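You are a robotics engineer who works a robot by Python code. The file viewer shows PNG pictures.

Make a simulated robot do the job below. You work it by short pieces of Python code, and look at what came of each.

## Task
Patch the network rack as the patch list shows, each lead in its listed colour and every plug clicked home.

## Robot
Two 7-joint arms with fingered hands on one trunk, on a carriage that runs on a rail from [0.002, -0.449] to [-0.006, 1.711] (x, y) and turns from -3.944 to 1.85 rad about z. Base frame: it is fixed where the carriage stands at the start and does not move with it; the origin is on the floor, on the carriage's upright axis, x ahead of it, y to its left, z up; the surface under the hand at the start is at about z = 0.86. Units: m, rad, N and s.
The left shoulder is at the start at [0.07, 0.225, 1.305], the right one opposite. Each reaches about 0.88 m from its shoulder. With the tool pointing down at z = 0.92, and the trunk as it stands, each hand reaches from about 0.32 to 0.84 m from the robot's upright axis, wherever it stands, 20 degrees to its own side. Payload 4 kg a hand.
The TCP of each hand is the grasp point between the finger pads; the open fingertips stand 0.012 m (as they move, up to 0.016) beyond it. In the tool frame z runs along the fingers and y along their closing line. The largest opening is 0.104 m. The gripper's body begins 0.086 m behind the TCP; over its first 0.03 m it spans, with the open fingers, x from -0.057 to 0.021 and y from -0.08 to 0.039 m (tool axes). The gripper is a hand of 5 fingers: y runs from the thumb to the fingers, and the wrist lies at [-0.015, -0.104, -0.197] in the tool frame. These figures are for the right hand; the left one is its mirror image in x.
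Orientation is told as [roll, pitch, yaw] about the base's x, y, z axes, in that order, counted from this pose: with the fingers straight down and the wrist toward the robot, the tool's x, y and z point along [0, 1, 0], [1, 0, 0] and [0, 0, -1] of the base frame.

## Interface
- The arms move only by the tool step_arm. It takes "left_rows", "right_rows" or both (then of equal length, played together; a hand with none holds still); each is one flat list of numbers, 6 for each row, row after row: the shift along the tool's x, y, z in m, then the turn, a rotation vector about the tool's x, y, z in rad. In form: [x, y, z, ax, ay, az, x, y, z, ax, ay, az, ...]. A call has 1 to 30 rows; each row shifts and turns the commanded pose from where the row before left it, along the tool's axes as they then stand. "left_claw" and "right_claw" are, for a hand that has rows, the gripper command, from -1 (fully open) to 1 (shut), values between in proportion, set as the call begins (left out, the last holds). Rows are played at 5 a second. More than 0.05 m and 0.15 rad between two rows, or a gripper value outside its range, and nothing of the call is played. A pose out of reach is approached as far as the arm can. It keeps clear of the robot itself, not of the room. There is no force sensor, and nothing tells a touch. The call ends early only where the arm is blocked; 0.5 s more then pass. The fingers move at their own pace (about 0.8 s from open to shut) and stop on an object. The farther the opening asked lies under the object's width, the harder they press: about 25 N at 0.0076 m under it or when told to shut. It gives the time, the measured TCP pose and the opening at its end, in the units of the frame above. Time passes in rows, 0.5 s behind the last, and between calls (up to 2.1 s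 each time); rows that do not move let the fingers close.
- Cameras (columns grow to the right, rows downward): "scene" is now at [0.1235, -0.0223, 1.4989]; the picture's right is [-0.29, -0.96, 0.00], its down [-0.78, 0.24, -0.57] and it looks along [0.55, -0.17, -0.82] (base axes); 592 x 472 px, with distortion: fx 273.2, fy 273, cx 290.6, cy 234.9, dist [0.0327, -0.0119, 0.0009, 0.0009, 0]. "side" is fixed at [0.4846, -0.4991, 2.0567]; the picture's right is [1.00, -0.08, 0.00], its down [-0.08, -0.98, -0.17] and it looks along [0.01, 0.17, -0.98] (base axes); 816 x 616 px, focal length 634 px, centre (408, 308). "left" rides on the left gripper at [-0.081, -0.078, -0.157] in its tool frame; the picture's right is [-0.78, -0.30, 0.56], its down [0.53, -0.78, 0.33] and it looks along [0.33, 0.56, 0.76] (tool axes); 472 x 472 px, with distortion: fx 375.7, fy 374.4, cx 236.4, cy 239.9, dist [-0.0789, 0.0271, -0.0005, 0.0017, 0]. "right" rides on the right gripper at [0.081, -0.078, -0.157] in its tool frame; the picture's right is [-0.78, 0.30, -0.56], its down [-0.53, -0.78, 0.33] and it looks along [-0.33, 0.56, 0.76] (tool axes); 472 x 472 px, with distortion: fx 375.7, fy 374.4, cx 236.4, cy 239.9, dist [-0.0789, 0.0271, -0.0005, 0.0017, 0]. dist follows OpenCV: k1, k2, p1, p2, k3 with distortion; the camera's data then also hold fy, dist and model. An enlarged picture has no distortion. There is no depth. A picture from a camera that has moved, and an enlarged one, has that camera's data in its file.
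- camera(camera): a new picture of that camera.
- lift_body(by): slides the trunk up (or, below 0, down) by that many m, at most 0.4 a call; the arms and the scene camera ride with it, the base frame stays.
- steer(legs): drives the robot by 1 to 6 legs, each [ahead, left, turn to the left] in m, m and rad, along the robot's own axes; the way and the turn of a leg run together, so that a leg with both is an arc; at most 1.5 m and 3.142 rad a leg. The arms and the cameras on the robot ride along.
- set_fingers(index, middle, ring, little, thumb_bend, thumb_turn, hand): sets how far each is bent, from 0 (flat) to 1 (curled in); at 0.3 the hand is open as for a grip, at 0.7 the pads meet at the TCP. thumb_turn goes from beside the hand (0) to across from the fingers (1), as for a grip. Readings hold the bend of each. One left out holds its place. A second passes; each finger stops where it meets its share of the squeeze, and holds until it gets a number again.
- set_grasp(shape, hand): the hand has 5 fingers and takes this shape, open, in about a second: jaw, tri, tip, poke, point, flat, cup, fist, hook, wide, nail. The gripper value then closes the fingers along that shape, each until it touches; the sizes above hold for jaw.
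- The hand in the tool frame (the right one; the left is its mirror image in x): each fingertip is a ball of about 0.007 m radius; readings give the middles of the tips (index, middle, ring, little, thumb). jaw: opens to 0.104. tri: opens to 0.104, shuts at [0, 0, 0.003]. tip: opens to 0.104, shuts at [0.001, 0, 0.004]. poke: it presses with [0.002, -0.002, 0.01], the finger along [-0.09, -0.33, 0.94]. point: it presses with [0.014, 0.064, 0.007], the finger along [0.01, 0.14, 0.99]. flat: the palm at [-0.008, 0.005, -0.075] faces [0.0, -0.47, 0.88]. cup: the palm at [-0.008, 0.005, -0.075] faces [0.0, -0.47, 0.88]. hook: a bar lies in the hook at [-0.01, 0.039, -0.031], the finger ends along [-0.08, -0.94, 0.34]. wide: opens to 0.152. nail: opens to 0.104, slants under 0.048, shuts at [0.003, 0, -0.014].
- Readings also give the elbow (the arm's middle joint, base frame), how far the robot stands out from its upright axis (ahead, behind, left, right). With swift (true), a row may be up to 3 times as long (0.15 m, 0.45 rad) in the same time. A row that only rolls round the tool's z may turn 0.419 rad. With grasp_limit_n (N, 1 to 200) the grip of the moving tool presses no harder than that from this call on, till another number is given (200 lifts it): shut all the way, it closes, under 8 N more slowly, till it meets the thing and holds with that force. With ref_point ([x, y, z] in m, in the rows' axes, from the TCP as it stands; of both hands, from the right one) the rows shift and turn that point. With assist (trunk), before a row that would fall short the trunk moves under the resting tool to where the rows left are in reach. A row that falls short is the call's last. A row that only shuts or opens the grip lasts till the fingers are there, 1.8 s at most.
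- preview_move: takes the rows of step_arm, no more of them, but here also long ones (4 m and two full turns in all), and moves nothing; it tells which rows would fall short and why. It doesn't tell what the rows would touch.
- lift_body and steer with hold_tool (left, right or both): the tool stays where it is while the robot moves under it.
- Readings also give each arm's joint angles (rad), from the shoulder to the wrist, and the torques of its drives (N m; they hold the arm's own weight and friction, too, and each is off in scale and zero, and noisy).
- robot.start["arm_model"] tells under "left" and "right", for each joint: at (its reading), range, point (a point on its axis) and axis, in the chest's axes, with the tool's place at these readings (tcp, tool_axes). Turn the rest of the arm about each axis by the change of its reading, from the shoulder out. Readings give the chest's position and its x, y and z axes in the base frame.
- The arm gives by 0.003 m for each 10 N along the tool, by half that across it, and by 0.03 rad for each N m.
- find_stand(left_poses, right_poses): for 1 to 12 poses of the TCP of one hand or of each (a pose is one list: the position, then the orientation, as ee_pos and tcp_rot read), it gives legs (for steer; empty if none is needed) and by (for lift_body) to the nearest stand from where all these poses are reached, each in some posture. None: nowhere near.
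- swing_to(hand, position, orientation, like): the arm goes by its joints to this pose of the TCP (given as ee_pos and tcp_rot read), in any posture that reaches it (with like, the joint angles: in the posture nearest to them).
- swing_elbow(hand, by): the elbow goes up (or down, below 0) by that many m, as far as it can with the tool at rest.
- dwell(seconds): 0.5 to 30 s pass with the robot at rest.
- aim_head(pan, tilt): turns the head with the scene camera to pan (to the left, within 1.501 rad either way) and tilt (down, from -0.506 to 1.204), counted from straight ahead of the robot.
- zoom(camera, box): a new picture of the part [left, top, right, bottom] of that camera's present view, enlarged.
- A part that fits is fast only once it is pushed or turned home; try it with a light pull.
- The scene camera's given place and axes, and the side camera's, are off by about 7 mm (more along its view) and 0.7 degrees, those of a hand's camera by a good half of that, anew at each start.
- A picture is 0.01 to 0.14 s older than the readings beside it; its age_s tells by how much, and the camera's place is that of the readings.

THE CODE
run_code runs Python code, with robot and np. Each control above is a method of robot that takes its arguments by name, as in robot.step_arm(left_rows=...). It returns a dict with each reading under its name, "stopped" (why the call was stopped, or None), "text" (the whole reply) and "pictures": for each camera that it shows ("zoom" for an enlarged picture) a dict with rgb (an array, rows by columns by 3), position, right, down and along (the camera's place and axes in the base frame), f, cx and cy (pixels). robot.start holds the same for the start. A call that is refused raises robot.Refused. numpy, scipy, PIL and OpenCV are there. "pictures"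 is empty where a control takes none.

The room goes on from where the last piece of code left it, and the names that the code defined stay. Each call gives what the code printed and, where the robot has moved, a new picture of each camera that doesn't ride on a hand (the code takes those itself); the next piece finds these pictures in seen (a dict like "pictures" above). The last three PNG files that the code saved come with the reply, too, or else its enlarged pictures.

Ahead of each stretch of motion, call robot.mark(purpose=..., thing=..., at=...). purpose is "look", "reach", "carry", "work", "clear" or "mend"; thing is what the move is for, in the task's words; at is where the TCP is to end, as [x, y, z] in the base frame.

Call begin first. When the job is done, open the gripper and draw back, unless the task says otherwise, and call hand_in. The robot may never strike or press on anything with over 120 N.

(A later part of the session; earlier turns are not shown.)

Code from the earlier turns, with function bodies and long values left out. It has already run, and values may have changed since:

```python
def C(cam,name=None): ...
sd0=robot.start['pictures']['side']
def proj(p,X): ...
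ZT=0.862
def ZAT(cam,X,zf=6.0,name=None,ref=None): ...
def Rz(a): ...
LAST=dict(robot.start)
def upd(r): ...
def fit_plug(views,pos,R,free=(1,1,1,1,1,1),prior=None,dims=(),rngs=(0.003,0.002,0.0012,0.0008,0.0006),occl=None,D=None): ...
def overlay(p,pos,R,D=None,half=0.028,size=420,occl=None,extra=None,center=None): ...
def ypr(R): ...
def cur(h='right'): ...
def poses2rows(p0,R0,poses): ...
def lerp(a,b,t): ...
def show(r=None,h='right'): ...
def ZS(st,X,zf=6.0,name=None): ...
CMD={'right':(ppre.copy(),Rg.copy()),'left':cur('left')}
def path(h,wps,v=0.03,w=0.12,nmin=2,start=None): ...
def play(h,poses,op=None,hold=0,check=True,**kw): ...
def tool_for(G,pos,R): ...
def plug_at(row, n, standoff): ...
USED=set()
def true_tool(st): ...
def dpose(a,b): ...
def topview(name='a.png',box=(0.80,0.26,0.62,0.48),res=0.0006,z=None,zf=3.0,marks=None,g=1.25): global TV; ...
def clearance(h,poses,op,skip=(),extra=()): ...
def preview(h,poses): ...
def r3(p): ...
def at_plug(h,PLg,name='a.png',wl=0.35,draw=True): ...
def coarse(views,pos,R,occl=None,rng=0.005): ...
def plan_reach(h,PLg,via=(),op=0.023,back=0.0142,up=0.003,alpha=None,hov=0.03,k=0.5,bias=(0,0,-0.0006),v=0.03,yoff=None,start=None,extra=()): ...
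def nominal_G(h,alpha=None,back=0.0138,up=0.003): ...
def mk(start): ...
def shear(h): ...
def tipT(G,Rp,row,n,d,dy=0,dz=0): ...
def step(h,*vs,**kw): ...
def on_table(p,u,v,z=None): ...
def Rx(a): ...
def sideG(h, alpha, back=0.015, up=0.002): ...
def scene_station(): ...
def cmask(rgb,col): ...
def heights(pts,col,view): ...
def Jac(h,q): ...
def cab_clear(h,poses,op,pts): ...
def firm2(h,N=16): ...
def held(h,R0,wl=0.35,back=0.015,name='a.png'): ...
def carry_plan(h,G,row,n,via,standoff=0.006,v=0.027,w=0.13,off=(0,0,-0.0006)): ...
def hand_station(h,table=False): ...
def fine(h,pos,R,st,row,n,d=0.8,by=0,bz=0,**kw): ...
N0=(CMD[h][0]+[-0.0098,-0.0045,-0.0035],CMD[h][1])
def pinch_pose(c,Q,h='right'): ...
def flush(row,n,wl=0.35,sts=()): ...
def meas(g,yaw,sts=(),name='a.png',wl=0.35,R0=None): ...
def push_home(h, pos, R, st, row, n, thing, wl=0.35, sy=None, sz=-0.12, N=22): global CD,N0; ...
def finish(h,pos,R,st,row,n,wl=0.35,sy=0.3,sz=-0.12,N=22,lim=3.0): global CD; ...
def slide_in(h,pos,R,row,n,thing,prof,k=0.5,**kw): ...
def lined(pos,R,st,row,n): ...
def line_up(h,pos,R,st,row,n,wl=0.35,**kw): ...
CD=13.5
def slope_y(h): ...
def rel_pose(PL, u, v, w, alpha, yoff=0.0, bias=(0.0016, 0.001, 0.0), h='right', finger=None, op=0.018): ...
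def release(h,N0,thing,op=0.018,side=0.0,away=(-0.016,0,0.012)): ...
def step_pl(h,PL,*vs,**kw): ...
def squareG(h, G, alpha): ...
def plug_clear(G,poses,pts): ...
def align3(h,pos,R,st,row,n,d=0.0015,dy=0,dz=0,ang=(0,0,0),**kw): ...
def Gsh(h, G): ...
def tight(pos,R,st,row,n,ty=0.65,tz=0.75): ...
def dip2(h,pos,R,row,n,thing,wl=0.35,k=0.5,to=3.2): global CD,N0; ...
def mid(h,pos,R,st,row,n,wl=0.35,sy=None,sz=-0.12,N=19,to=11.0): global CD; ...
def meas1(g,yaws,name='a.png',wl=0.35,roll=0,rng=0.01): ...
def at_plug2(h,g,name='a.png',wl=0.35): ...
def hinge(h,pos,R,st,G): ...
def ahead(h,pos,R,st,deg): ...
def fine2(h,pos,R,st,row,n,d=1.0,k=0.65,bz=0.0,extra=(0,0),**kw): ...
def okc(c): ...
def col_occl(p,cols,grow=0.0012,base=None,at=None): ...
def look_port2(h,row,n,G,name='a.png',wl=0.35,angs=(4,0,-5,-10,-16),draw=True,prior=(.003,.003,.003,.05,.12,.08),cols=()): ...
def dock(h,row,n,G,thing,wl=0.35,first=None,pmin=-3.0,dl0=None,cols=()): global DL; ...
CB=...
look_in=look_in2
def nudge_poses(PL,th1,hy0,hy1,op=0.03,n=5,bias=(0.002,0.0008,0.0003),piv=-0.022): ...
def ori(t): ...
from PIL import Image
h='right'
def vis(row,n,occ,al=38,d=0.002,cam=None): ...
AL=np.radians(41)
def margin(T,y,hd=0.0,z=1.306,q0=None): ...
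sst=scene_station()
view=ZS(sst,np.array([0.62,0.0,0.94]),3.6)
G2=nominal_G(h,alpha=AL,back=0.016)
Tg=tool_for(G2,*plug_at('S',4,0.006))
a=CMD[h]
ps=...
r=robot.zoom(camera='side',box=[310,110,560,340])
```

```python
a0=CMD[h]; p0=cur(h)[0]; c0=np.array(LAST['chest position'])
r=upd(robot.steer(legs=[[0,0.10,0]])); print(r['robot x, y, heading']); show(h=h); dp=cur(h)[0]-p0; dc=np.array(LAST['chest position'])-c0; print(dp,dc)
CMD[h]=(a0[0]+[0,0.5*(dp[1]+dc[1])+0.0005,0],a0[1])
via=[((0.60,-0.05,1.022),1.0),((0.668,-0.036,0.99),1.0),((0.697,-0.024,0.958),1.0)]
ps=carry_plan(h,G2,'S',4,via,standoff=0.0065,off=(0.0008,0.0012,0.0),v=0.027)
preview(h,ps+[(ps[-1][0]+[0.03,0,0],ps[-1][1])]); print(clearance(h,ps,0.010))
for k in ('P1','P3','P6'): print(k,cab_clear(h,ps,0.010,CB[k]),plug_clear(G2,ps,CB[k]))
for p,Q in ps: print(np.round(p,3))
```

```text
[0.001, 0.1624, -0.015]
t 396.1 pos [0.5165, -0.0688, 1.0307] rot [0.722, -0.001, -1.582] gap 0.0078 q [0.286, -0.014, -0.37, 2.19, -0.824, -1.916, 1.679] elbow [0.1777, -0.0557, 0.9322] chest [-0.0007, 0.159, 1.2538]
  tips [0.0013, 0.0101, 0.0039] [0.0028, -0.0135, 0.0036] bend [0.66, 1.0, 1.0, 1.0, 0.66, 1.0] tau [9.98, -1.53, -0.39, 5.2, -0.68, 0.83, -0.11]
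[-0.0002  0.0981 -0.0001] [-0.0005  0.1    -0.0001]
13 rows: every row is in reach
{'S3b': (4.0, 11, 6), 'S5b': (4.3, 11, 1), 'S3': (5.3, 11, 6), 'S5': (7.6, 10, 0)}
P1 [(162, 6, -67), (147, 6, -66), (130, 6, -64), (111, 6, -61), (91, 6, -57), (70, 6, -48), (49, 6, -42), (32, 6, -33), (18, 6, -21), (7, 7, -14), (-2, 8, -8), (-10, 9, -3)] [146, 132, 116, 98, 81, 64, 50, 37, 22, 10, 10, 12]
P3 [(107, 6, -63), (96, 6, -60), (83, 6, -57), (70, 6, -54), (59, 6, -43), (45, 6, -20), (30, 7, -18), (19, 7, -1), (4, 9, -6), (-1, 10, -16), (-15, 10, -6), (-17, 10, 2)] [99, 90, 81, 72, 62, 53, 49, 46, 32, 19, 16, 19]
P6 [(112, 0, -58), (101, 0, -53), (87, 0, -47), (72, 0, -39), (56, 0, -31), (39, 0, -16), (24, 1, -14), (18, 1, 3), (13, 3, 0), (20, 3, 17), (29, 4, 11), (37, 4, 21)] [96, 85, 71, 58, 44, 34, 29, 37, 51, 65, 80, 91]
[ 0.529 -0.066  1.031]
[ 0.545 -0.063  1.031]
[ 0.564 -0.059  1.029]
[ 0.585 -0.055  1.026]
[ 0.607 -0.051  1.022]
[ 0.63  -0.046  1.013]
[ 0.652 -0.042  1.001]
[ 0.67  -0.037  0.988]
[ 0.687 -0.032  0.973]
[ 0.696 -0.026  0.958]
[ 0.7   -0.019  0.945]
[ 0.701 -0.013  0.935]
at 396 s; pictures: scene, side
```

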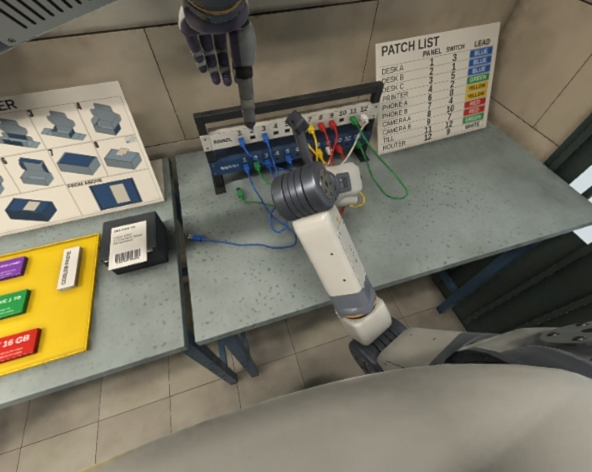

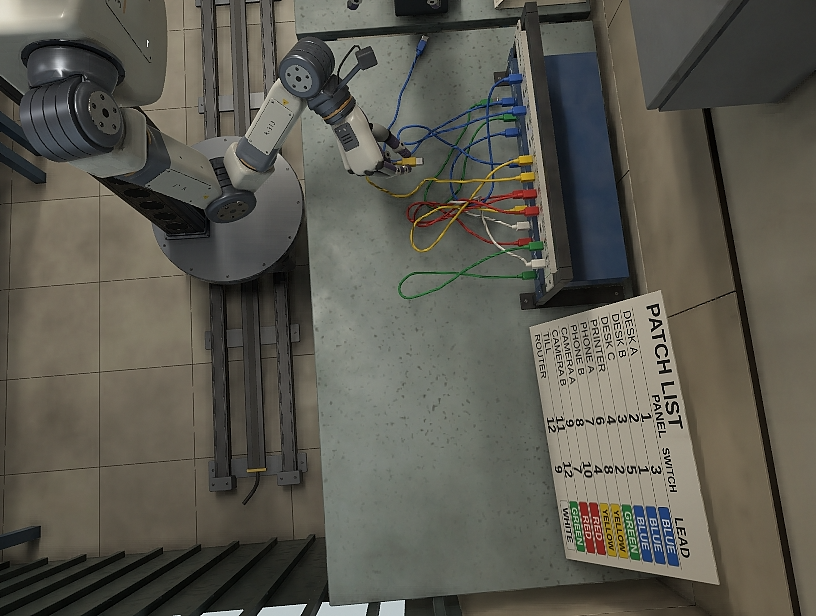

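```python
ps=carry_plan(h,G2,'S',4,via,standoff=0.0068,off=(0.0003,0.0012,0.0003),v=0.027)
robot.mark(purpose='carry',thing='yellow lead',at=r3(ps[-1][0]))
play(h,ps); FREE=dict(LAST); show(h=h)
COLS=('blue',)
first=look_port2(h,'S',4,Gsh(h,G2),angs=(8,3,-2,-7,-12))
r=robot.camera(camera='right'); Image.fromarray(r['pictures']['right']['rgb']).save('b.png')
```

```text
right 12 rows; read-cmd mm [-2.1 -4.   0.7] mrad [  1.   -6.4 -13.8] gap 0.0087 t 398.8
t 398.8 pos [0.6982, -0.0173, 0.9356] rot [0.722, 0.001, -1.582] gap 0.0087 q [0.628, -0.038, -0.466, 1.318, -0.639, -1.585, 2.145] elbow [0.2815, -0.0493, 0.9895] chest [-0.0006, 0.1597, 1.2537]
  tips [0.0004, 0.0112, 0.004] [0.0004, -0.0128, 0.0025] bend [0.66, 1.0, 1.0, 1.0, 0.65, 1.0] tau [15.09, -2.92, 0.62, 6.92, -1.02, 0.42, -0.11]
S4: ports 3 rms 0.36 | tip mm, ypr deg [-8.39  0.13 -0.47] [2.5 1.9 2.8] [(0.7, 81), (0.97, 73)] hand [-2.14 -2.02  0.39] pinch [-16.3   2.4   3.1] shear 0.0
at 399 s; pictures: scene, side, a.png, b.png
```

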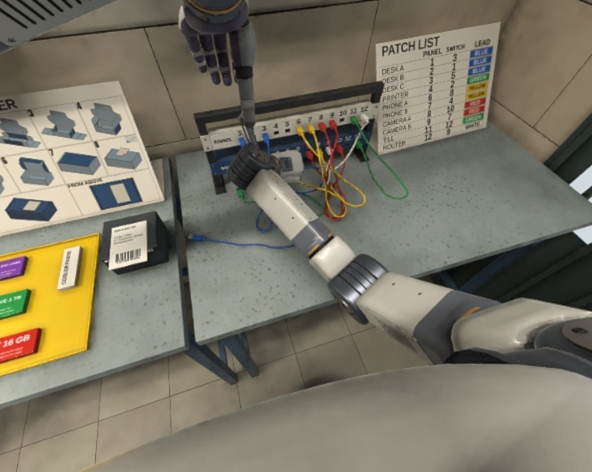

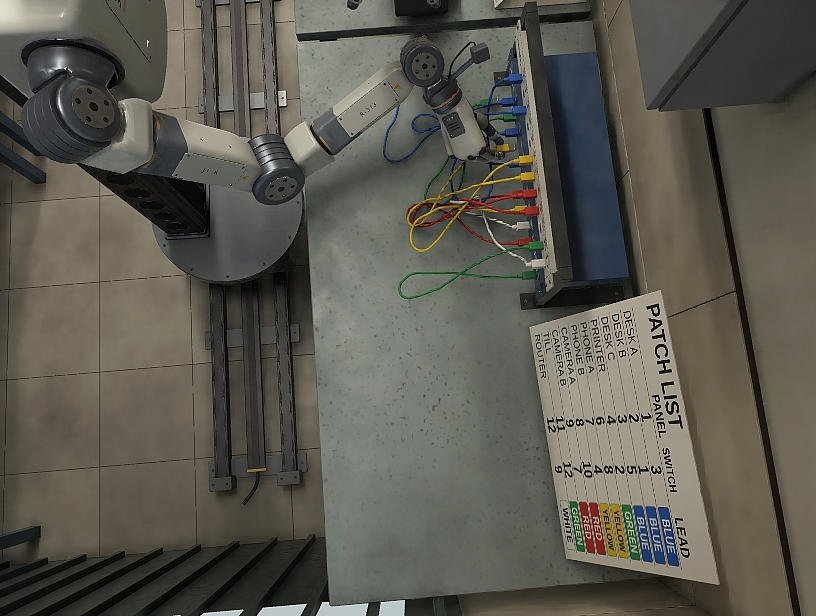

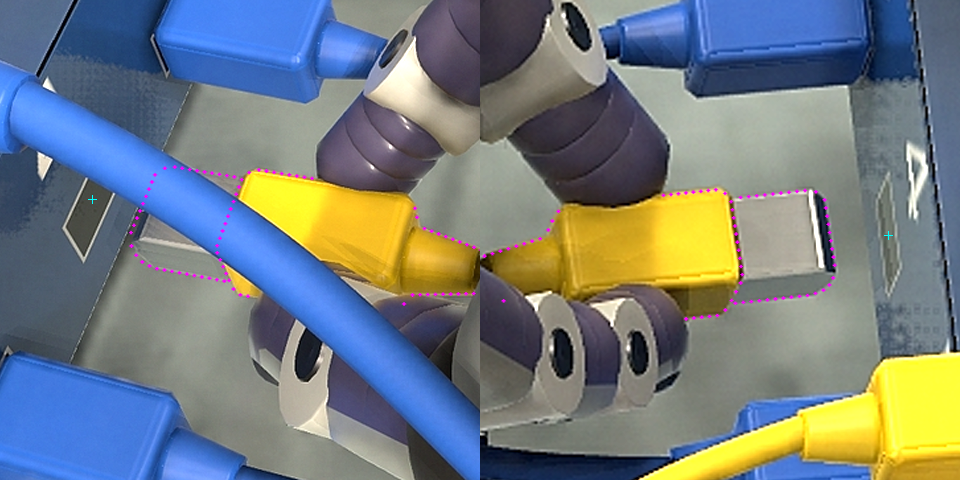

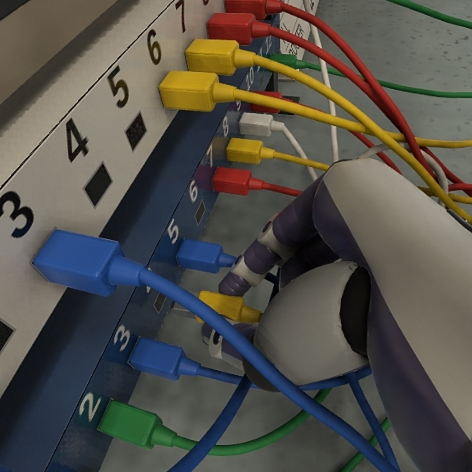

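```python
first=look_port2(h,'S',4,Gsh(h,G2),angs=(8,3,-2),cols=('blue',))
pos,R,st,ok=dock(h,'S',4,G2,'yellow lead',first=first,cols=('blue',),dl0=0.0)
show(h=h)
```

```text
S4: ports 3 rms 0.36 | tip mm, ypr deg [-8.39  0.14 -0.49] [2.5 2.  2.5] [(0.88, 58), (0.96, 72)] hand [-2.14 -2.03  0.39] pinch [-16.3   2.4   3.1] shear 0.0
hinge 2.4 expect 0.0
right 3 rows; read-cmd mm [-1.8 -2.2  0.1] mrad [  2.8  -7.4 -10.6] gap 0.0088 t 399.8
S4: ports 3 rms 0.23 | tip mm, ypr deg [-0.34  1.19  0.13] [1.7 0.7 0.6] [(0.94, 50), (0.9, 61)] hand [-0.65 -1.66 -0.36] pinch [-15.5   2.1   2.6] shear 2.3
hinge 2.1 creep 0.0 pred [-0.34  1.19  0.13] [1.7 0.7 0.6]
right 2 rows; read-cmd mm [-0.1 -2.4  0. ] mrad [ 5.8 -7.5 -9.6] gap 0.0088 t 400.6
S4: ports 3 rms 0.17 | tip mm, ypr deg [ 0.02  0.04 -0.24] [1.9 1.5 1.8] [(0.98, 46), (0.92, 59)] hand [-0.21 -2.14 -0.35] pinch [-15.5   2.3   2.5] shear 2.3
hinge 3.0 creep 0.0 pred [ 0.02  0.04 -0.24] [1.9 1.5 1.8]
right 2 rows; read-cmd mm [-0.7 -3.2  0.4] mrad [  2.8  -6.4 -10.6] gap 0.0088 t 401.4
S4 in: tip,ypr [2.02 0.13 0.18] [2.1 0.6 1. ] [(0.91, 45), (0.91, 57)] pin [-0.9  0.5] ports 3 hand [-1.32 -2.09 -0.52] force [ 5.5  0.2 -0.5] index u,w [-15.4   2.2] thumb u,w [-14.8   1. ] shear 2.3
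t 401.4 pos [0.7099, -0.0161, 0.9357] rot [0.74, -0.027, -1.611] gap 0.0088 q [0.682, -0.023, -0.534, 1.232, -0.621, -1.595, 2.229] elbow [0.2944, -0.0493, 1.003] chest [-0.0028, 0.1592, 1.256]
  tips [0.0004, 0.0112, 0.004] [-0.0006, -0.0133, 0.0031] bend [0.66, 1.0, 1.0, 1.0, 0.65, 1.0] tau [17.04, -3.29, 1.07, 6.24, -1.04, 0.62, -0.07]
at 401 s; pictures: scene, side, a.png, b.png
```

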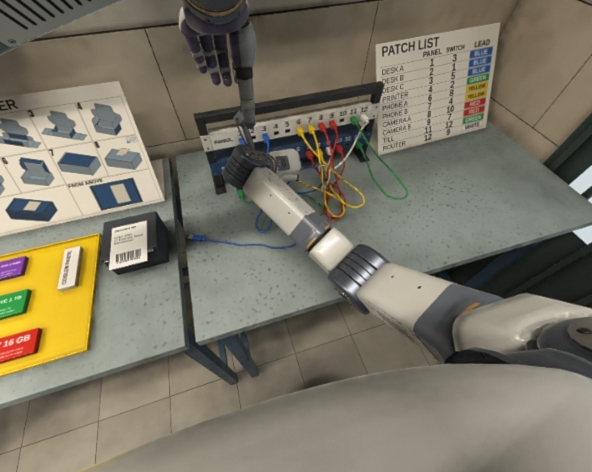

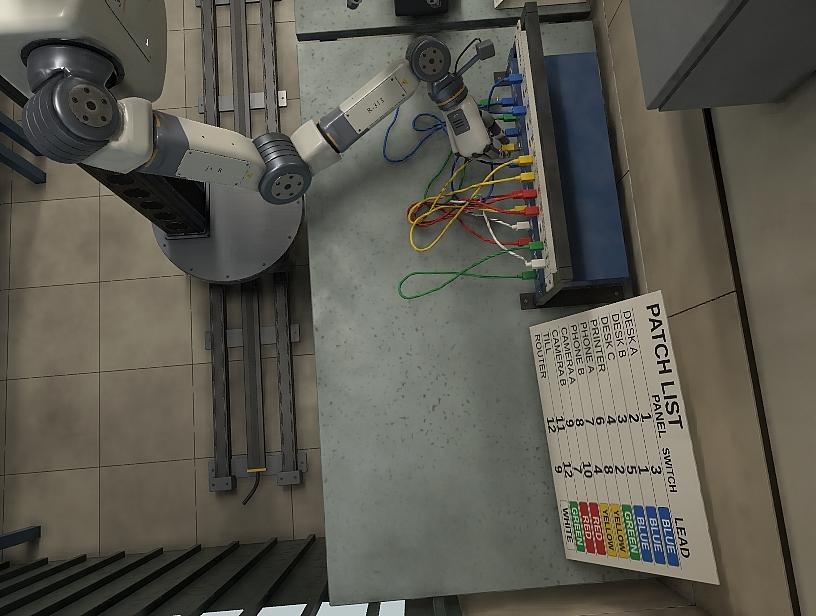

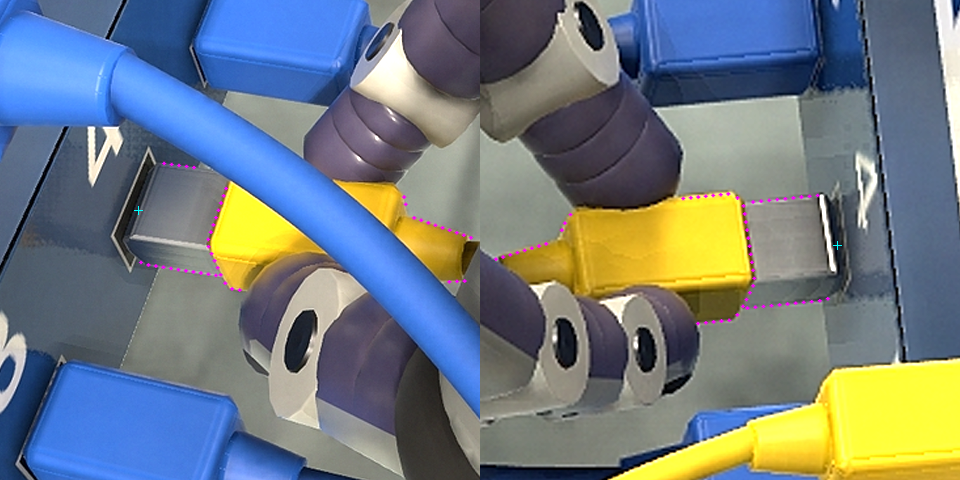

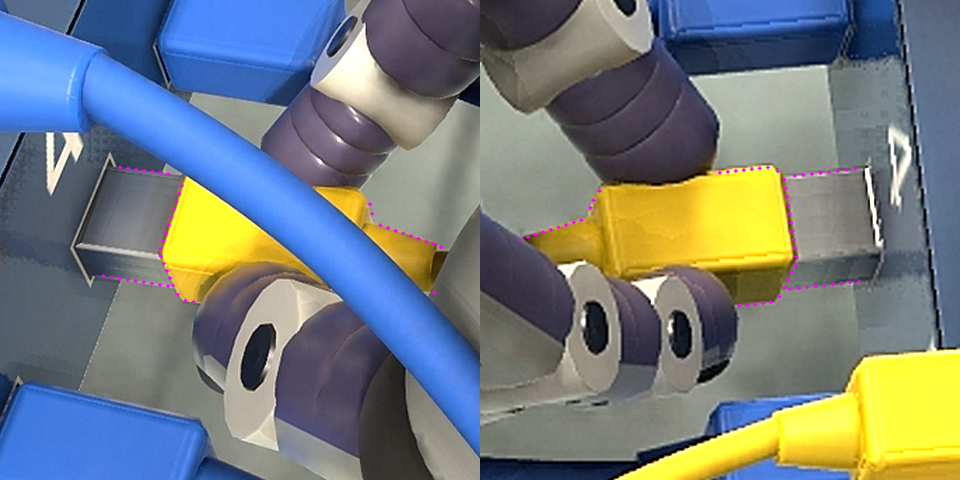

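```python
pos,R,st=mid(h,pos,R,st,'S',4,sz=-0.08)
if CD>10: pos,R,st=finish(h,pos,R,st,'S',4,sy=slope_y(h)*0.9,sz=-0.1)
show(h=h)
```

```text
right 4 rows; read-cmd mm [-4.4 -4.9  1.8] mrad [  2.9  -4.4 -14.7] gap 0.0059 t 402.6
S4 in: tip,ypr [ 6.78  0.25 -0.03] [3.9 0.6 0.8] [(1.0, 36), (0.8, 40)] pin [-1.6  0.2] ports 3 hand [-3.27 -3.73  0.86] force [ 9.1  2.3 -0.2] index u,w [-12.7   2.7] thumb u,w [-13.8   1.7] shear 7.1
HOLD
t 402.6 pos [0.714, -0.0155, 0.9364] rot [0.738, -0.027, -1.615] gap 0.0059 q [0.702, -0.035, -0.531, 1.192, -0.623, -1.583, 2.238] elbow [0.3007, -0.049, 1.0072] chest [-0.0012, 0.1605, 1.2535]
  tips [0.0016, 0.0106, 0.0056] [-0.0011, -0.011, 0.0032] bend [0.65, 1.0, 1.0, 1.0, 0.67, 1.0] tau [18.23, -4.26, 0.34, 7.15, -0.87, 1.77, -0.03]
at 403 s; pictures: scene, side, c.png
```

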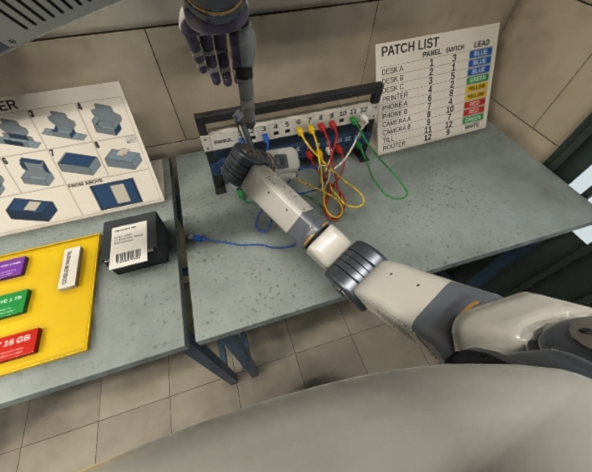

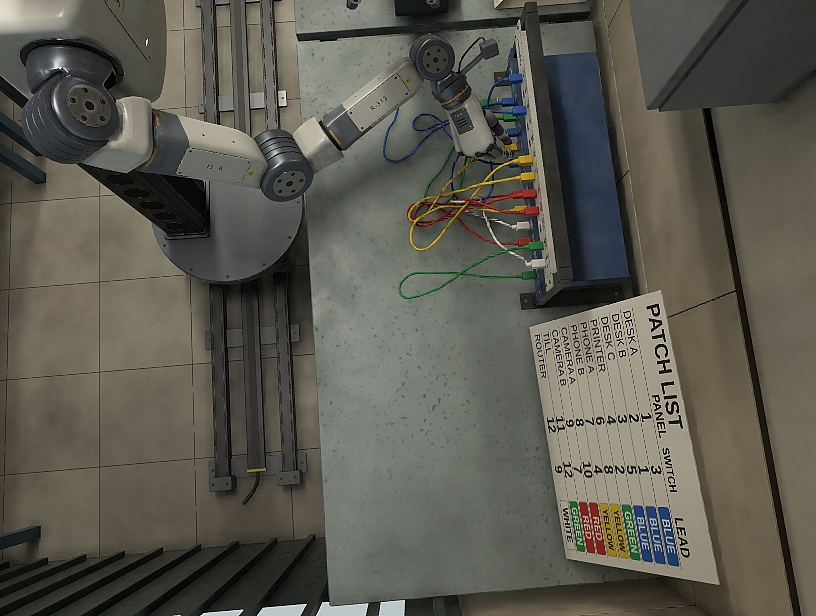

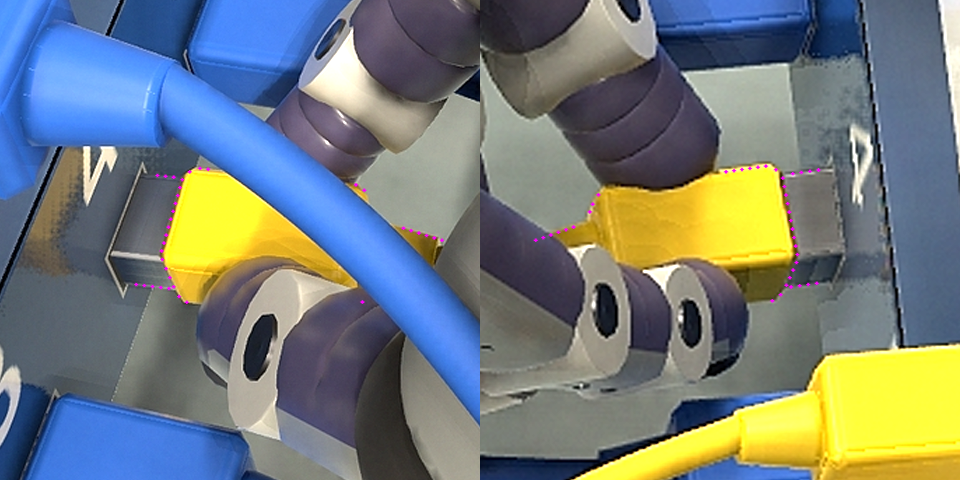

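```python
step(h,(-0.6,1.4,0),(-1.0,2.6,0)); CD-=1.0
pos,R,st=look_in(h,'S',4,name='c.png',dlo=0.004,dhi=0.0115)
```

```text
right 2 rows; read-cmd mm [-2.6 -5.4  1.2] mrad [  1.8  -7.4 -17.6] gap 0.0054 t 403.3
S4 in: tip,ypr [7.12 0.05 0.3 ] [ 0.5  1.6 -0.2] [(0.97, 33), (0.88, 42)] pin [-0.2  1.1] ports 3 hand [-1.89 -5.21  1.01] force [ 8.3  2.7 -0.3] index u,w [-12.1   1.9] thumb u,w [-14.4   1.2] shear 7.1
at 403 s; pictures: scene, side, c.png
```

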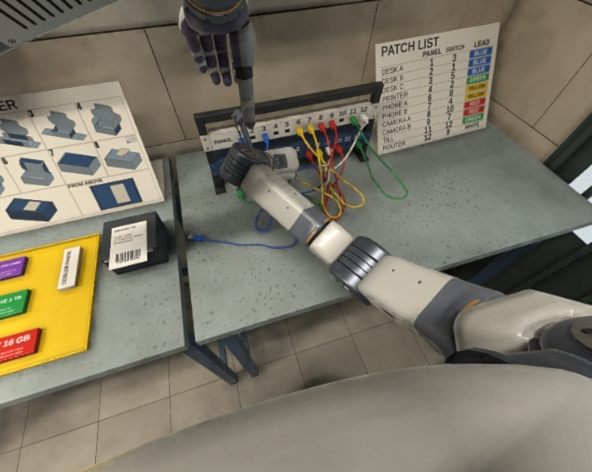

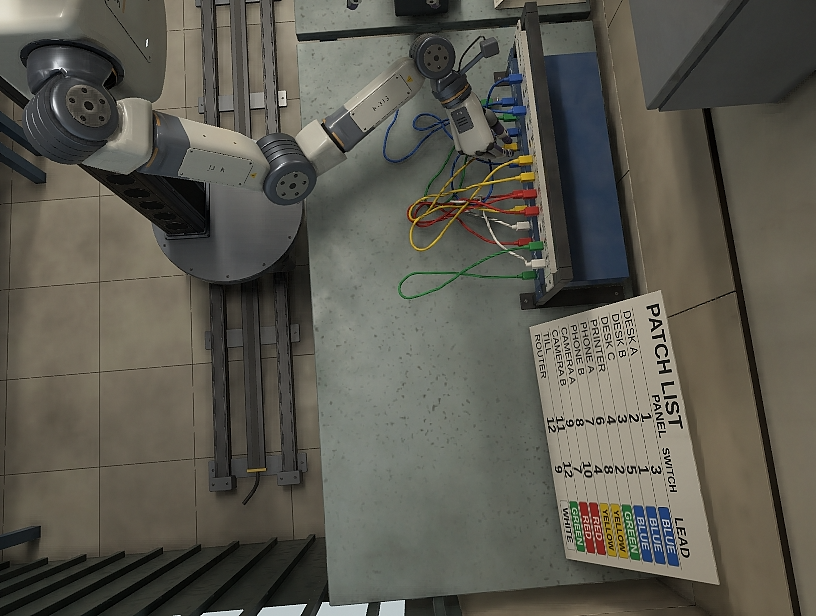

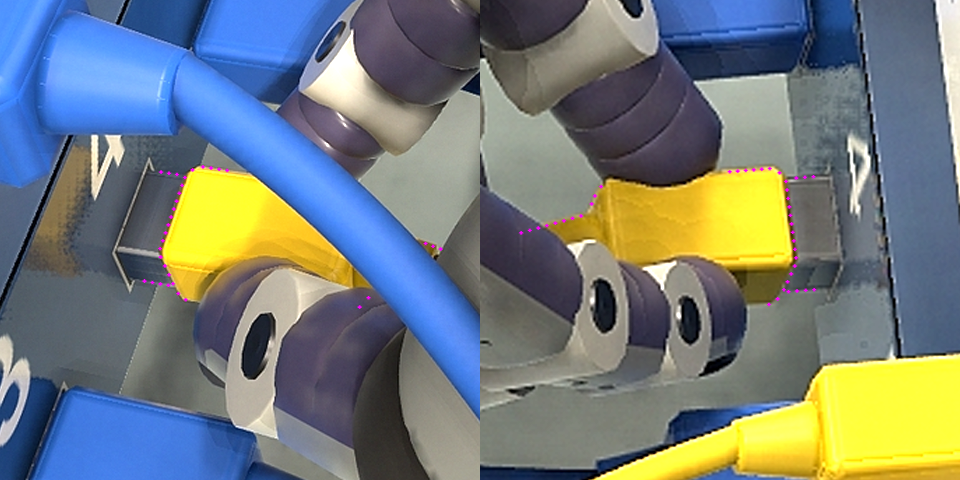

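```python
pos,R,st=finish(h,pos,R,st,'S',4,sy=slope_y(h)*0.9,sz=-0.08)
show(h=h)
```

```text
right 6 rows; read-cmd mm [-8.1 -8.2  3.7] mrad [ -2.2  -6.2 -22.6] gap 0.0053 t 404.9
S4 in: tip,ypr [13.06  0.71  0.34] [ 1.2 -0.3  0.4] [(0.86, 29), (0.85, 33)] pin [0.1 0.2] ports 3 hand [-7.4  -7.02  1.8 ] force [19.5  6.6 -2.5] index u,w [-11.8   1.6] thumb u,w [-14.9   1.7] shear 7.5
t 404.9 pos [0.722, -0.0125, 0.9363] rot [0.74, -0.032, -1.623] gap 0.0053 q [0.752, -0.024, -0.588, 1.122, -0.571, -1.585, 2.29] elbow [0.308, -0.0512, 1.0189] chest [-0.0046, 0.1589, 1.255]
  tips [0.0011, 0.0125, 0.0051] [-0.0019, -0.0102, 0.0011] bend [0.64, 1.0, 1.0, 1.0, 0.67, 1.0] tau [20.3, -6.94, -0.13, 7.37, -0.27, 3.68, -0.04]
at 405 s; pictures: scene, side, c.png
```

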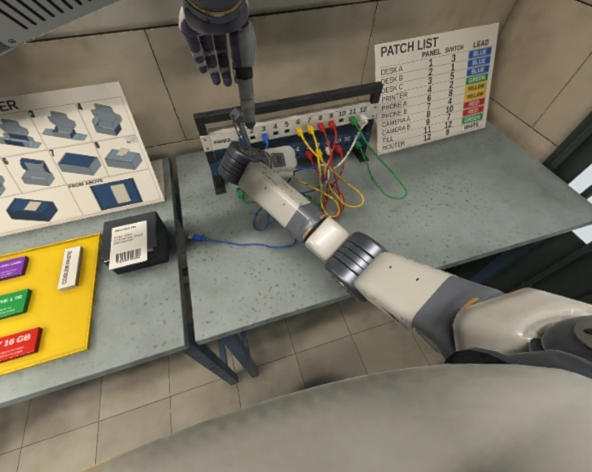

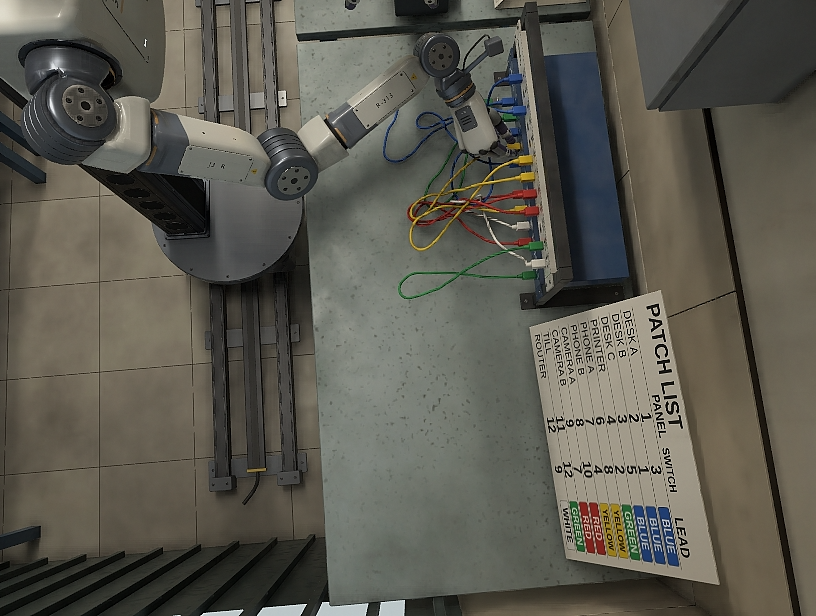

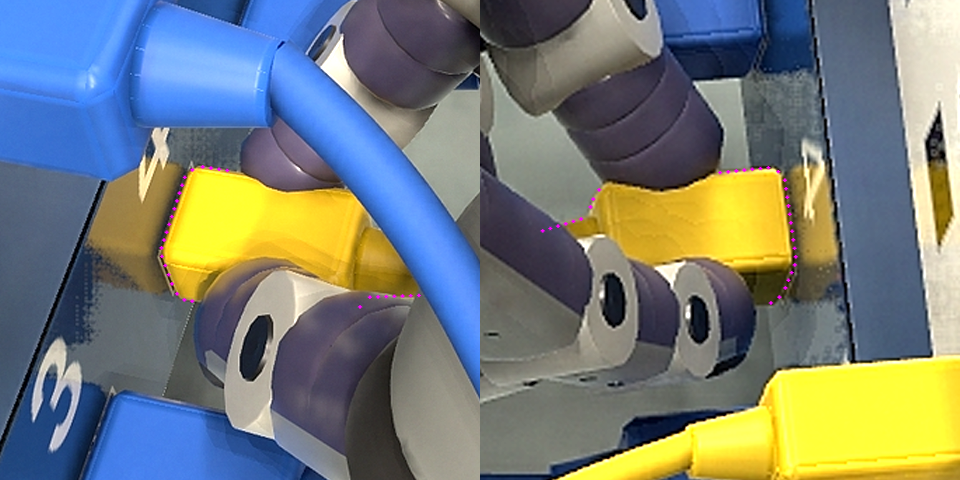

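```python
USED.add(('S',4)); COLS=()
robot.mark(purpose='clear',thing='yellow lead',at=r3(N0[0]+[-0.055,-0.008,0.056]))
N1=(N0[0]+[0,0.001,0],N0[1])
play(h,[lerp(CMD[h],N0,0.6),(N0[0]+[-0.001,0.0005,0],N0[1])],check=False)
off=lambda v:(N1[0]+np.array(v),N1[1])
play(h,[N1,off((-0.002,0,0.003)),off((-0.009,0,0.013)),off((-0.021,-0.002,0.028)),off((-0.04,-0.006,0.045)),off((-0.055,-0.009,0.056))],op=0.015,check=False)
a0=CMD[h]; p0=cur(h)[0]; c0=np.array(LAST['chest position'])
robot.mark(purpose='reach',thing='green lead',at=[0.688,0.111,0.872])
r=upd(robot.lift_body(by=0.052))
im=flush('S',4)
r=upd(robot.steer(legs=[[0,0.14,0]])); print(r['robot x, y, heading']); show(h=h); dp=cur(h)[0]-p0; dc=np.array(LAST['chest position'])-c0; print(dp,dc)
CMD[h]=(a0[0]+[0,0.5*(dp[1]+dc[1]),0.052],a0[1])
Image.fromarray(im).save('b.png')
st=hand_station(h); print(len(st['ports']),st['rms'],dpose(true_tool(st),CMD[h]))
Image.fromarray(st['full']['rgb'] if 'full' in st else C('right')['rgb']).save('a.png')
```

```text
right 2 rows; read-cmd mm [-0.2 -1.8 -0.4] mrad [  4.7  -8.5 -10.6] gap 0.0045 t 405.7
right 6 rows; read-cmd mm [-2.2 -2.5 -0.1] mrad [  1.8  -7.4 -10.6] gap 0.0173 t 407.5
S 4 [13.1   0.4   0.17] [ 0.6 -0.4  0.5] [(0.89, 81)]
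[-0.0, 0.3008, -0.012]
t 411.0 pos [0.6654, 0.1186, 1.0418] rot [0.74, -0.026, -1.61] gap 0.0171 q [0.663, 0.077, -0.6, 1.538, -0.548, -1.82, 2.142] elbow [0.2877, 0.0625, 1.0463] chest [-0.0005, 0.299, 1.304]
  tips [0.0009, 0.0159, 0.0049] [0.0002, -0.0146, 0.003] bend [0.63, 0.93, 0.95, 0.96, 0.64, 1.0] tau [15.49, -1.83, 1.75, 6.36, -1.03, 0.46, -0.12]
[0.0017 0.142  0.0506] [-0.0005  0.1396  0.0495]
0 None (array([-0.87,  0.47, -1.65]), array([ 3.7, -8.8, -8.7]))
at 411 s; pictures: scene, side, b.png, a.png
```

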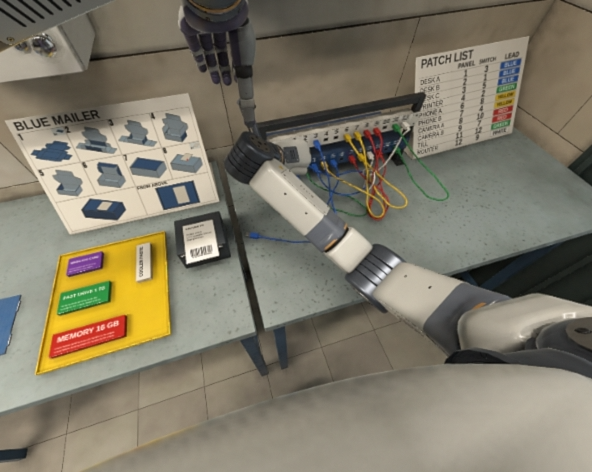

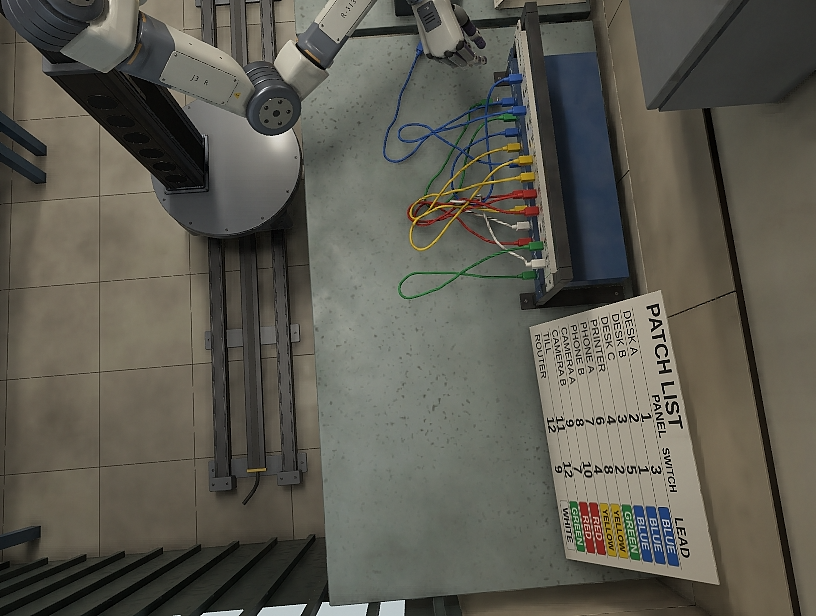

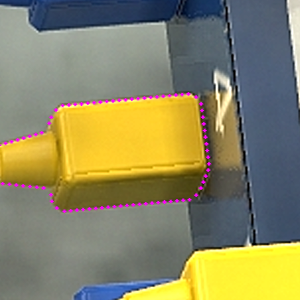

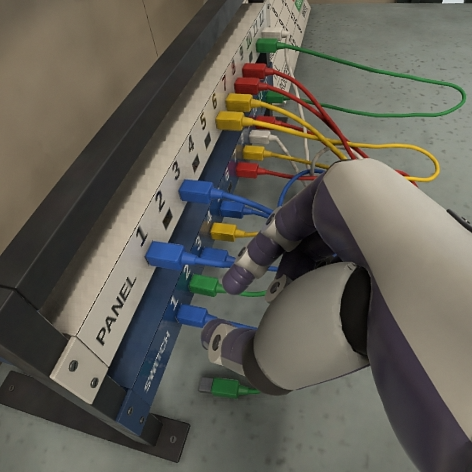

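```python
g=np.array([0.705,0.112,ZT+0.006])
hv=ZS(st,g+[-0.008,0,0],5); sv=ZAT('side',g,6,ref=sd0); hv['wl']=sv['wl']=0.35
best=None
for yy in (-10,0,10,20):
    R0=Rz(np.radians(yy)); g2=coarse([hv],g,R0,rng=0.008); g2=on_table(hv,*proj(hv,g2)[0],z=ZT+0.006)
    o=fit_plug([hv],g2,R0,prior=(.005,.005,.0005,.05,.05,.2)); print(yy,o[0],np.round(np.degrees(ypr(o[1])),1),o[3])
    if best is None or o[3][0][0]>best[3][0][0]: best=o
PL=(best[0],Rz(ypr(best[1])[0]))
Image.fromarray(np.hstack([overlay(p,best[0],best[1],size=480,half=0.045) for p in (hv,sv)])).save('a.png')
im=topview('b.png',box=(0.80,0.30,0.44,0.38),res=0.0005,zf=4.0)
```

```text
-10 [0.7069 0.1144 0.8669] [ 6.6 -1.  -3.3] [(0.96, 115)]
0 [0.7069 0.1144 0.8669] [ 6.7 -1.2 -3.3] [(0.95, 114)]
10 [0.7069 0.1144 0.8669] [ 6.7 -1.2 -3.3] [(0.94, 114)]
20 [0.7069 0.1144 0.8669] [ 6.7 -1.2 -3.3] [(0.93, 114)]
at 411 s; pictures: a.png, b.png
```

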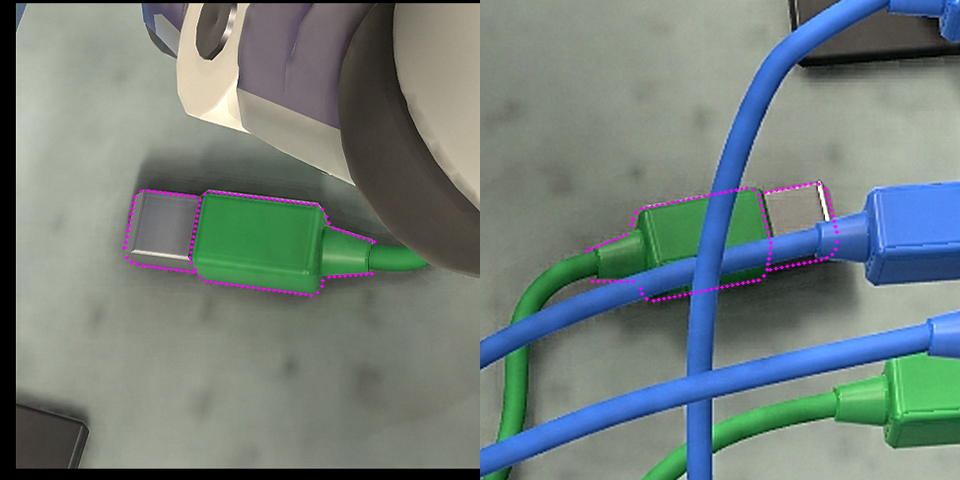

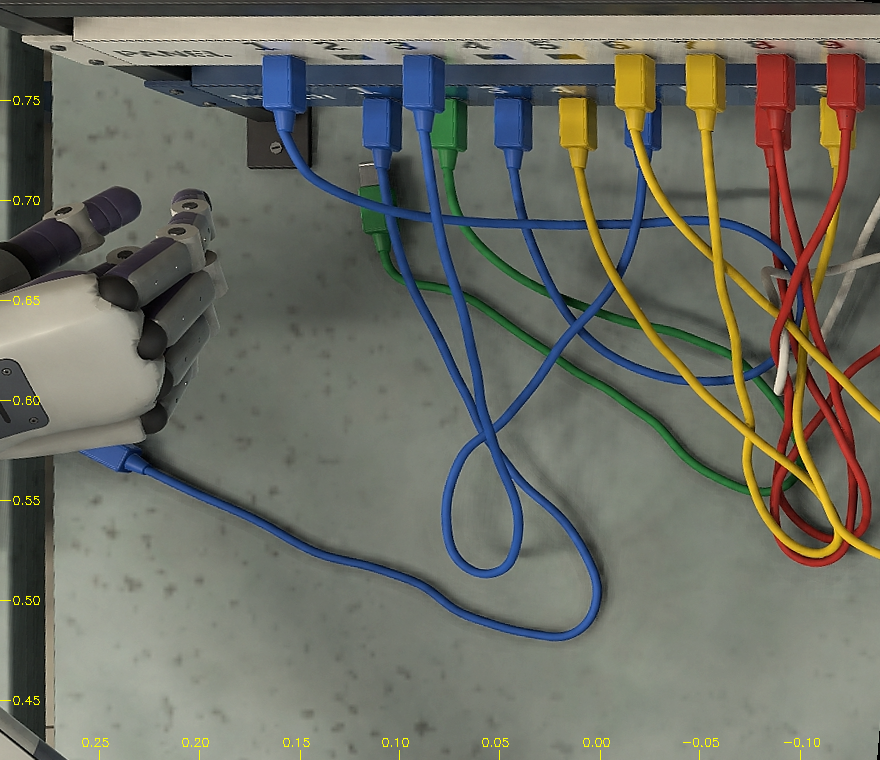

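```python
CB['S1']=[[0.703,0.079,0.93],[0.68,0.079,0.925],[0.65,0.073,0.91],[0.61,0.06,0.888],[0.565,0.041,0.872],[0.53,0.005,0.864]]
AL=np.radians(40)
ps=plan_reach(h,PL,via=[((0.662,0.126,0.965),0.6)],alpha=AL,back=0.016,yoff=np.radians(-0.5),hov=0.025,k=0.3,op=0.022,bias=(0.0013,0.0008,0.0008),v=0.03)
preview(h,ps)
for k in ('S1','P1','P3'): print(k,cab_clear(h,ps,0.022,CB[k]))
robot.mark(purpose='reach',thing='green lead',at=r3(ps[-1][0]))
play(h,ps,op=0.022)
pos,R,st=at_plug(h,PL); show(h=h); print(okc(st['c']))
```

```text
clearance {'table': (1.8, 6, 6)}
8 rows: every row is in reach
S1 [(96, 0, -100), (77, 0, -80), (55, 0, -55), (33, 0, -29), (10, 1, -15), (-7, 2, -3), (-8, 3, 5), (-8, 4, -2)]
P1 [(33, 0, -16), (30, 1, -8), (32, 1, 11), (35, 3, 15), (37, 4, 20), (36, 5, 22), (41, 5, 32), (49, 5, 45)]
P3 [(75, 1, -34), (72, 1, -14), (65, 3, -14), (62, 3, 3), (58, 4, 6), (50, 18, -3), (41, 17, -31), (38, 17, -18)]
right 8 rows; read-cmd mm [ 0.7 -1.4 -0.5] mrad [ 0.5 -4.8 -5.1] gap 0.0233 t 413.1
ports 0 None | pinch centre in plug frame mm [-14.5   0.    2.8] yaw diff -0.6 moved [ 0.5 -0.4 -0.4] [(0.94, 108)] hand [ 0.68 -0.84 -1.35] [ 0.2 -5.6 -5.7]
t 413.1 pos [0.6913, 0.1094, 0.8721] rot [0.703, 0.0, -1.469] gap 0.0233 q [0.555, 0.105, -0.627, 1.175, -0.499, -1.347, 2.321] elbow [0.2579, 0.0486, 1.0238] chest [-0.001, 0.301, 1.3049]
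  tips [0.0002, 0.0183, 0.0038] [-0.0005, -0.019, 0.0028] bend [0.61, 0.93, 0.95, 0.96, 0.61, 1.0] tau [14.68, -1.39, 1.8, 5.88, -0.99, 0.27, -0.11]
True
at 413 s; pictures: scene, side, a.png
```

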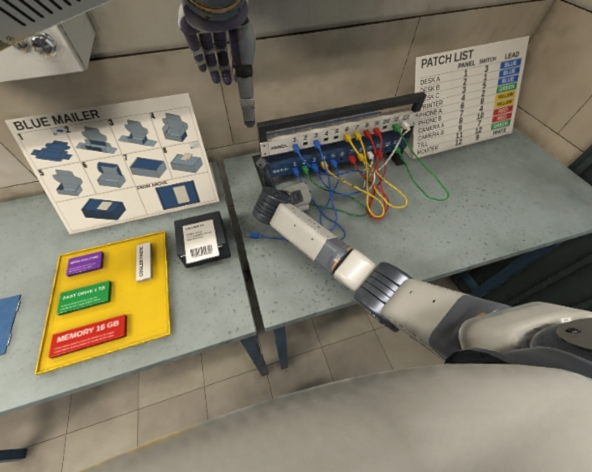

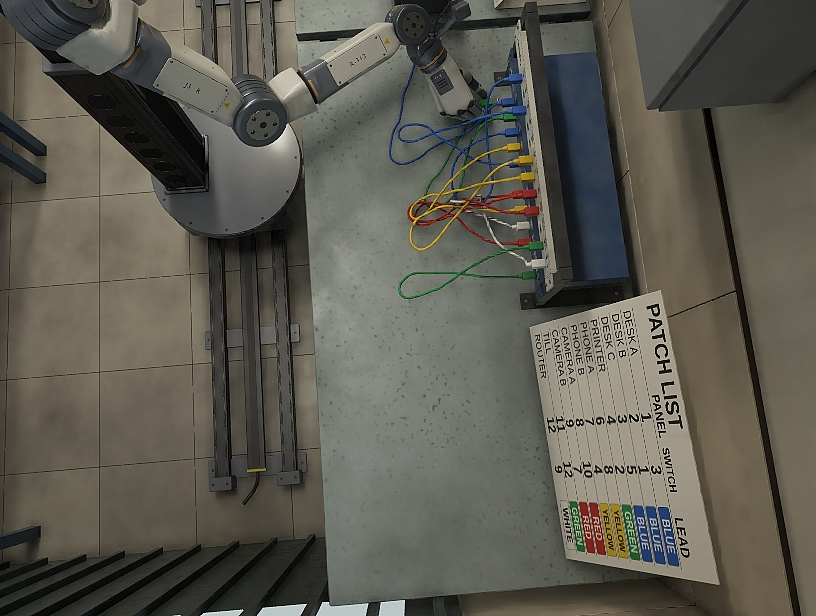

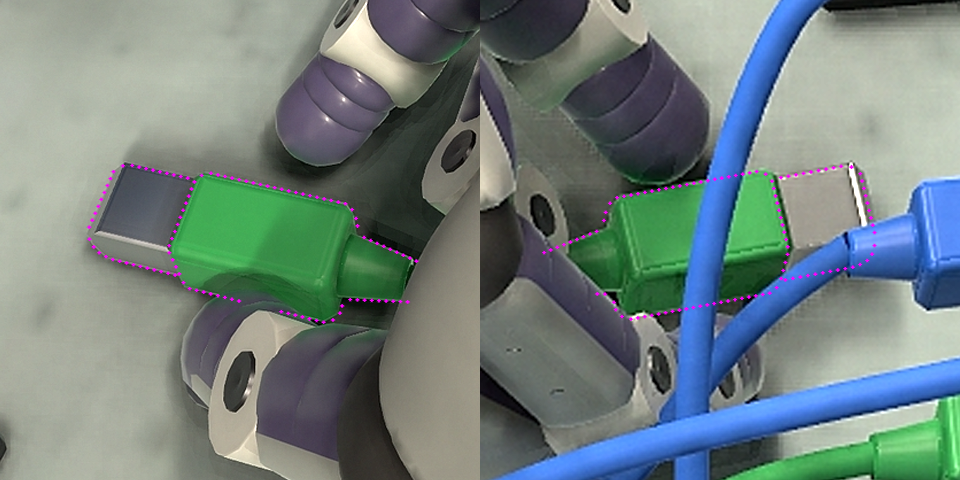

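```python
sep=firm2(h,17)
G2=nominal_G(h,alpha=AL,back=0.015)
via=[((0.672,0.116,0.886),0.05),((0.575,0.118,0.915),0.3),((0.525,0.085,0.98),0.6),((0.565,0.01,1.035),0.9),((0.665,-0.012,1.028),1.0)]
ps=carry_plan(h,G2,'P',4,via,standoff=0.007,off=(0.0,0.0012,-0.0008),v=0.031)
t=robot.preview_move(right_rows=poses2rows(*CMD[h],ps+[(ps[-1][0]+[0.03,0,0],ps[-1][1])]))['text']; print(len(ps),t.split('\n')[0]); print(clearance(h,ps,0.010))
for k in ('P1','P3'): print(k,cab_clear(h,ps,0.010,CB[k]))
```

```text
right 1 rows; read-cmd mm [ 1.1 -1.2 -0.8] mrad [ 2.3 -2.6 -5.1] gap 0.0066 t 414.3
t 414.3 pos [0.6917, 0.1096, 0.8718] rot [0.701, 0.002, -1.469] gap 0.0066 q [0.557, 0.103, -0.625, 1.173, -0.497, -1.347, 2.321] elbow [0.2579, 0.0486, 1.0238] chest [-0.0008, 0.3011, 1.3049]
  tips [0.0005, 0.0099, 0.0038] [0.0011, -0.0132, 0.0032] bend [0.66, 0.95, 0.97, 0.98, 0.67, 1.0] tau [14.26, -0.9, 1.5, 5.65, -0.98, 0.13, -0.13]
sep 23.1 shear -1.5
20 every row is in reach
{'P3b': (4.0, 19, 6), 'P3': (5.5, 19, 6), 'table': (9.8, 0, 6)}
P1 [(49, 5, 37), (53, 5, 31), (65, 5, 27), (79, 3, 55), (95, 3, 49), (113, 3, 44), (125, 1, 51), (136, 1, 29), (143, 0, 17), (141, 0, -3), (134, 0, -24), (124, 6, -40), (115, 6, -50), (99, 6, -51), (81, 6, -53), (65, 6, -53), (55, 6, -52), (50, 6, -49), (48, 6, -46), (48, 6, -44)]
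P3 [(37, 17, -26), (38, 17, -33), (36, 15, -6), (30, 15, -12), (26, 15, -19), (30, 13, -29), (41, 1, -36), (49, 0, -47), (65, 0, -71), (71, 0, -50), (71, 0, -59), (73, 0, -60), (69, 6, -65), (58, 6, -63), (47, 6, -44), (31, 6, -30), (21, 6, -25), (15, 6, -17), (9, 6, -9), (6, 6, -2)]
at 414 s; pictures: scene, side
```

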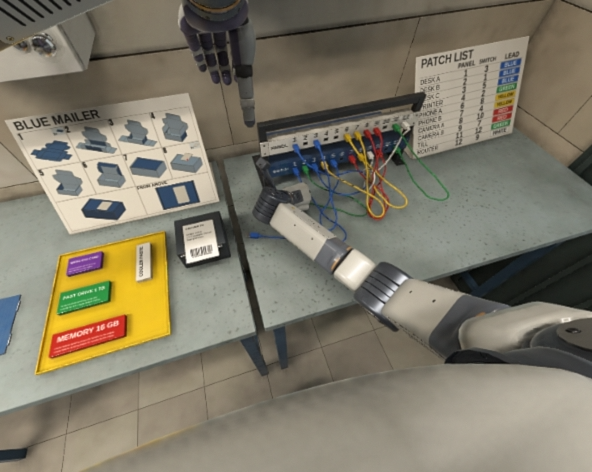

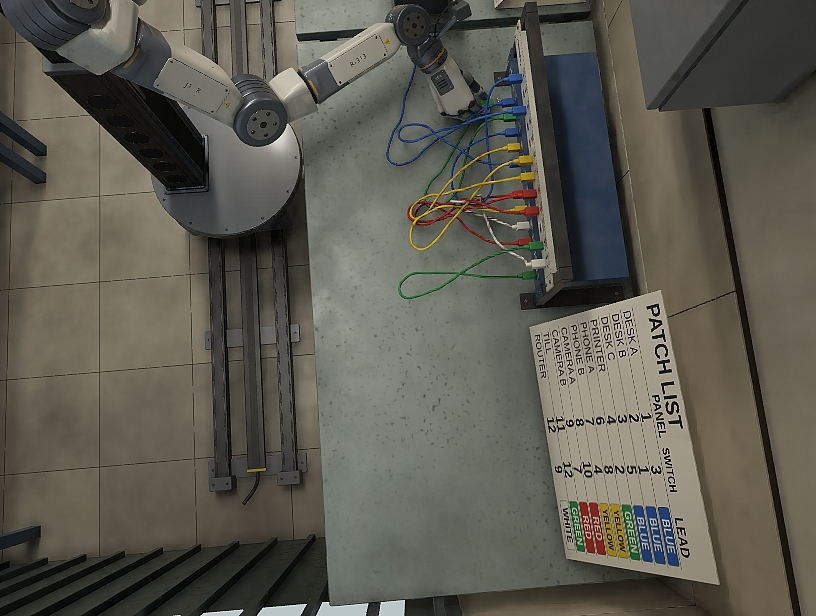

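```python
robot.mark(purpose='carry',thing='green lead',at=r3(ps[-1][0]))
play(h,ps); FREE=dict(LAST); show(h=h)
first=look_port2(h,'P',4,Gsh(h,G2),angs=(8,3,-2,-7,-12))
```

```text
right 20 rows; read-cmd mm [-1.5  0.  -0.7] mrad [ 1.  -1.9 -2.8] gap 0.0067 t 418.9
t 418.9 pos [0.6993, -0.0133, 1.0179] rot [0.7, 0.001, -1.571] gap 0.0067 q [0.604, 0.192, -0.291, 1.478, -0.452, -1.532, 1.927] elbow [0.273, 0.0124, 1.0423] chest [-0.0011, 0.3012, 1.3048]
  tips [0.0009, 0.0126, 0.0041] [-0.0003, -0.0117, 0.0033] bend [0.65, 1.0, 1.0, 1.0, 0.67, 1.0] tau [15.55, 1.36, 1.2, 7.0, -1.04, 0.53, -0.09]
P4: ports 4 rms 0.26 | tip mm, ypr deg [-8.99  1.84 -1.34] [ 1.6 -2.5  1.8] [(0.93, 81), (0.86, 69)] hand [-1.92  0.78 -1.19] pinch [-14.7   3.    3.5] shear 2.8
at 419 s; pictures: scene, side, a.png
```

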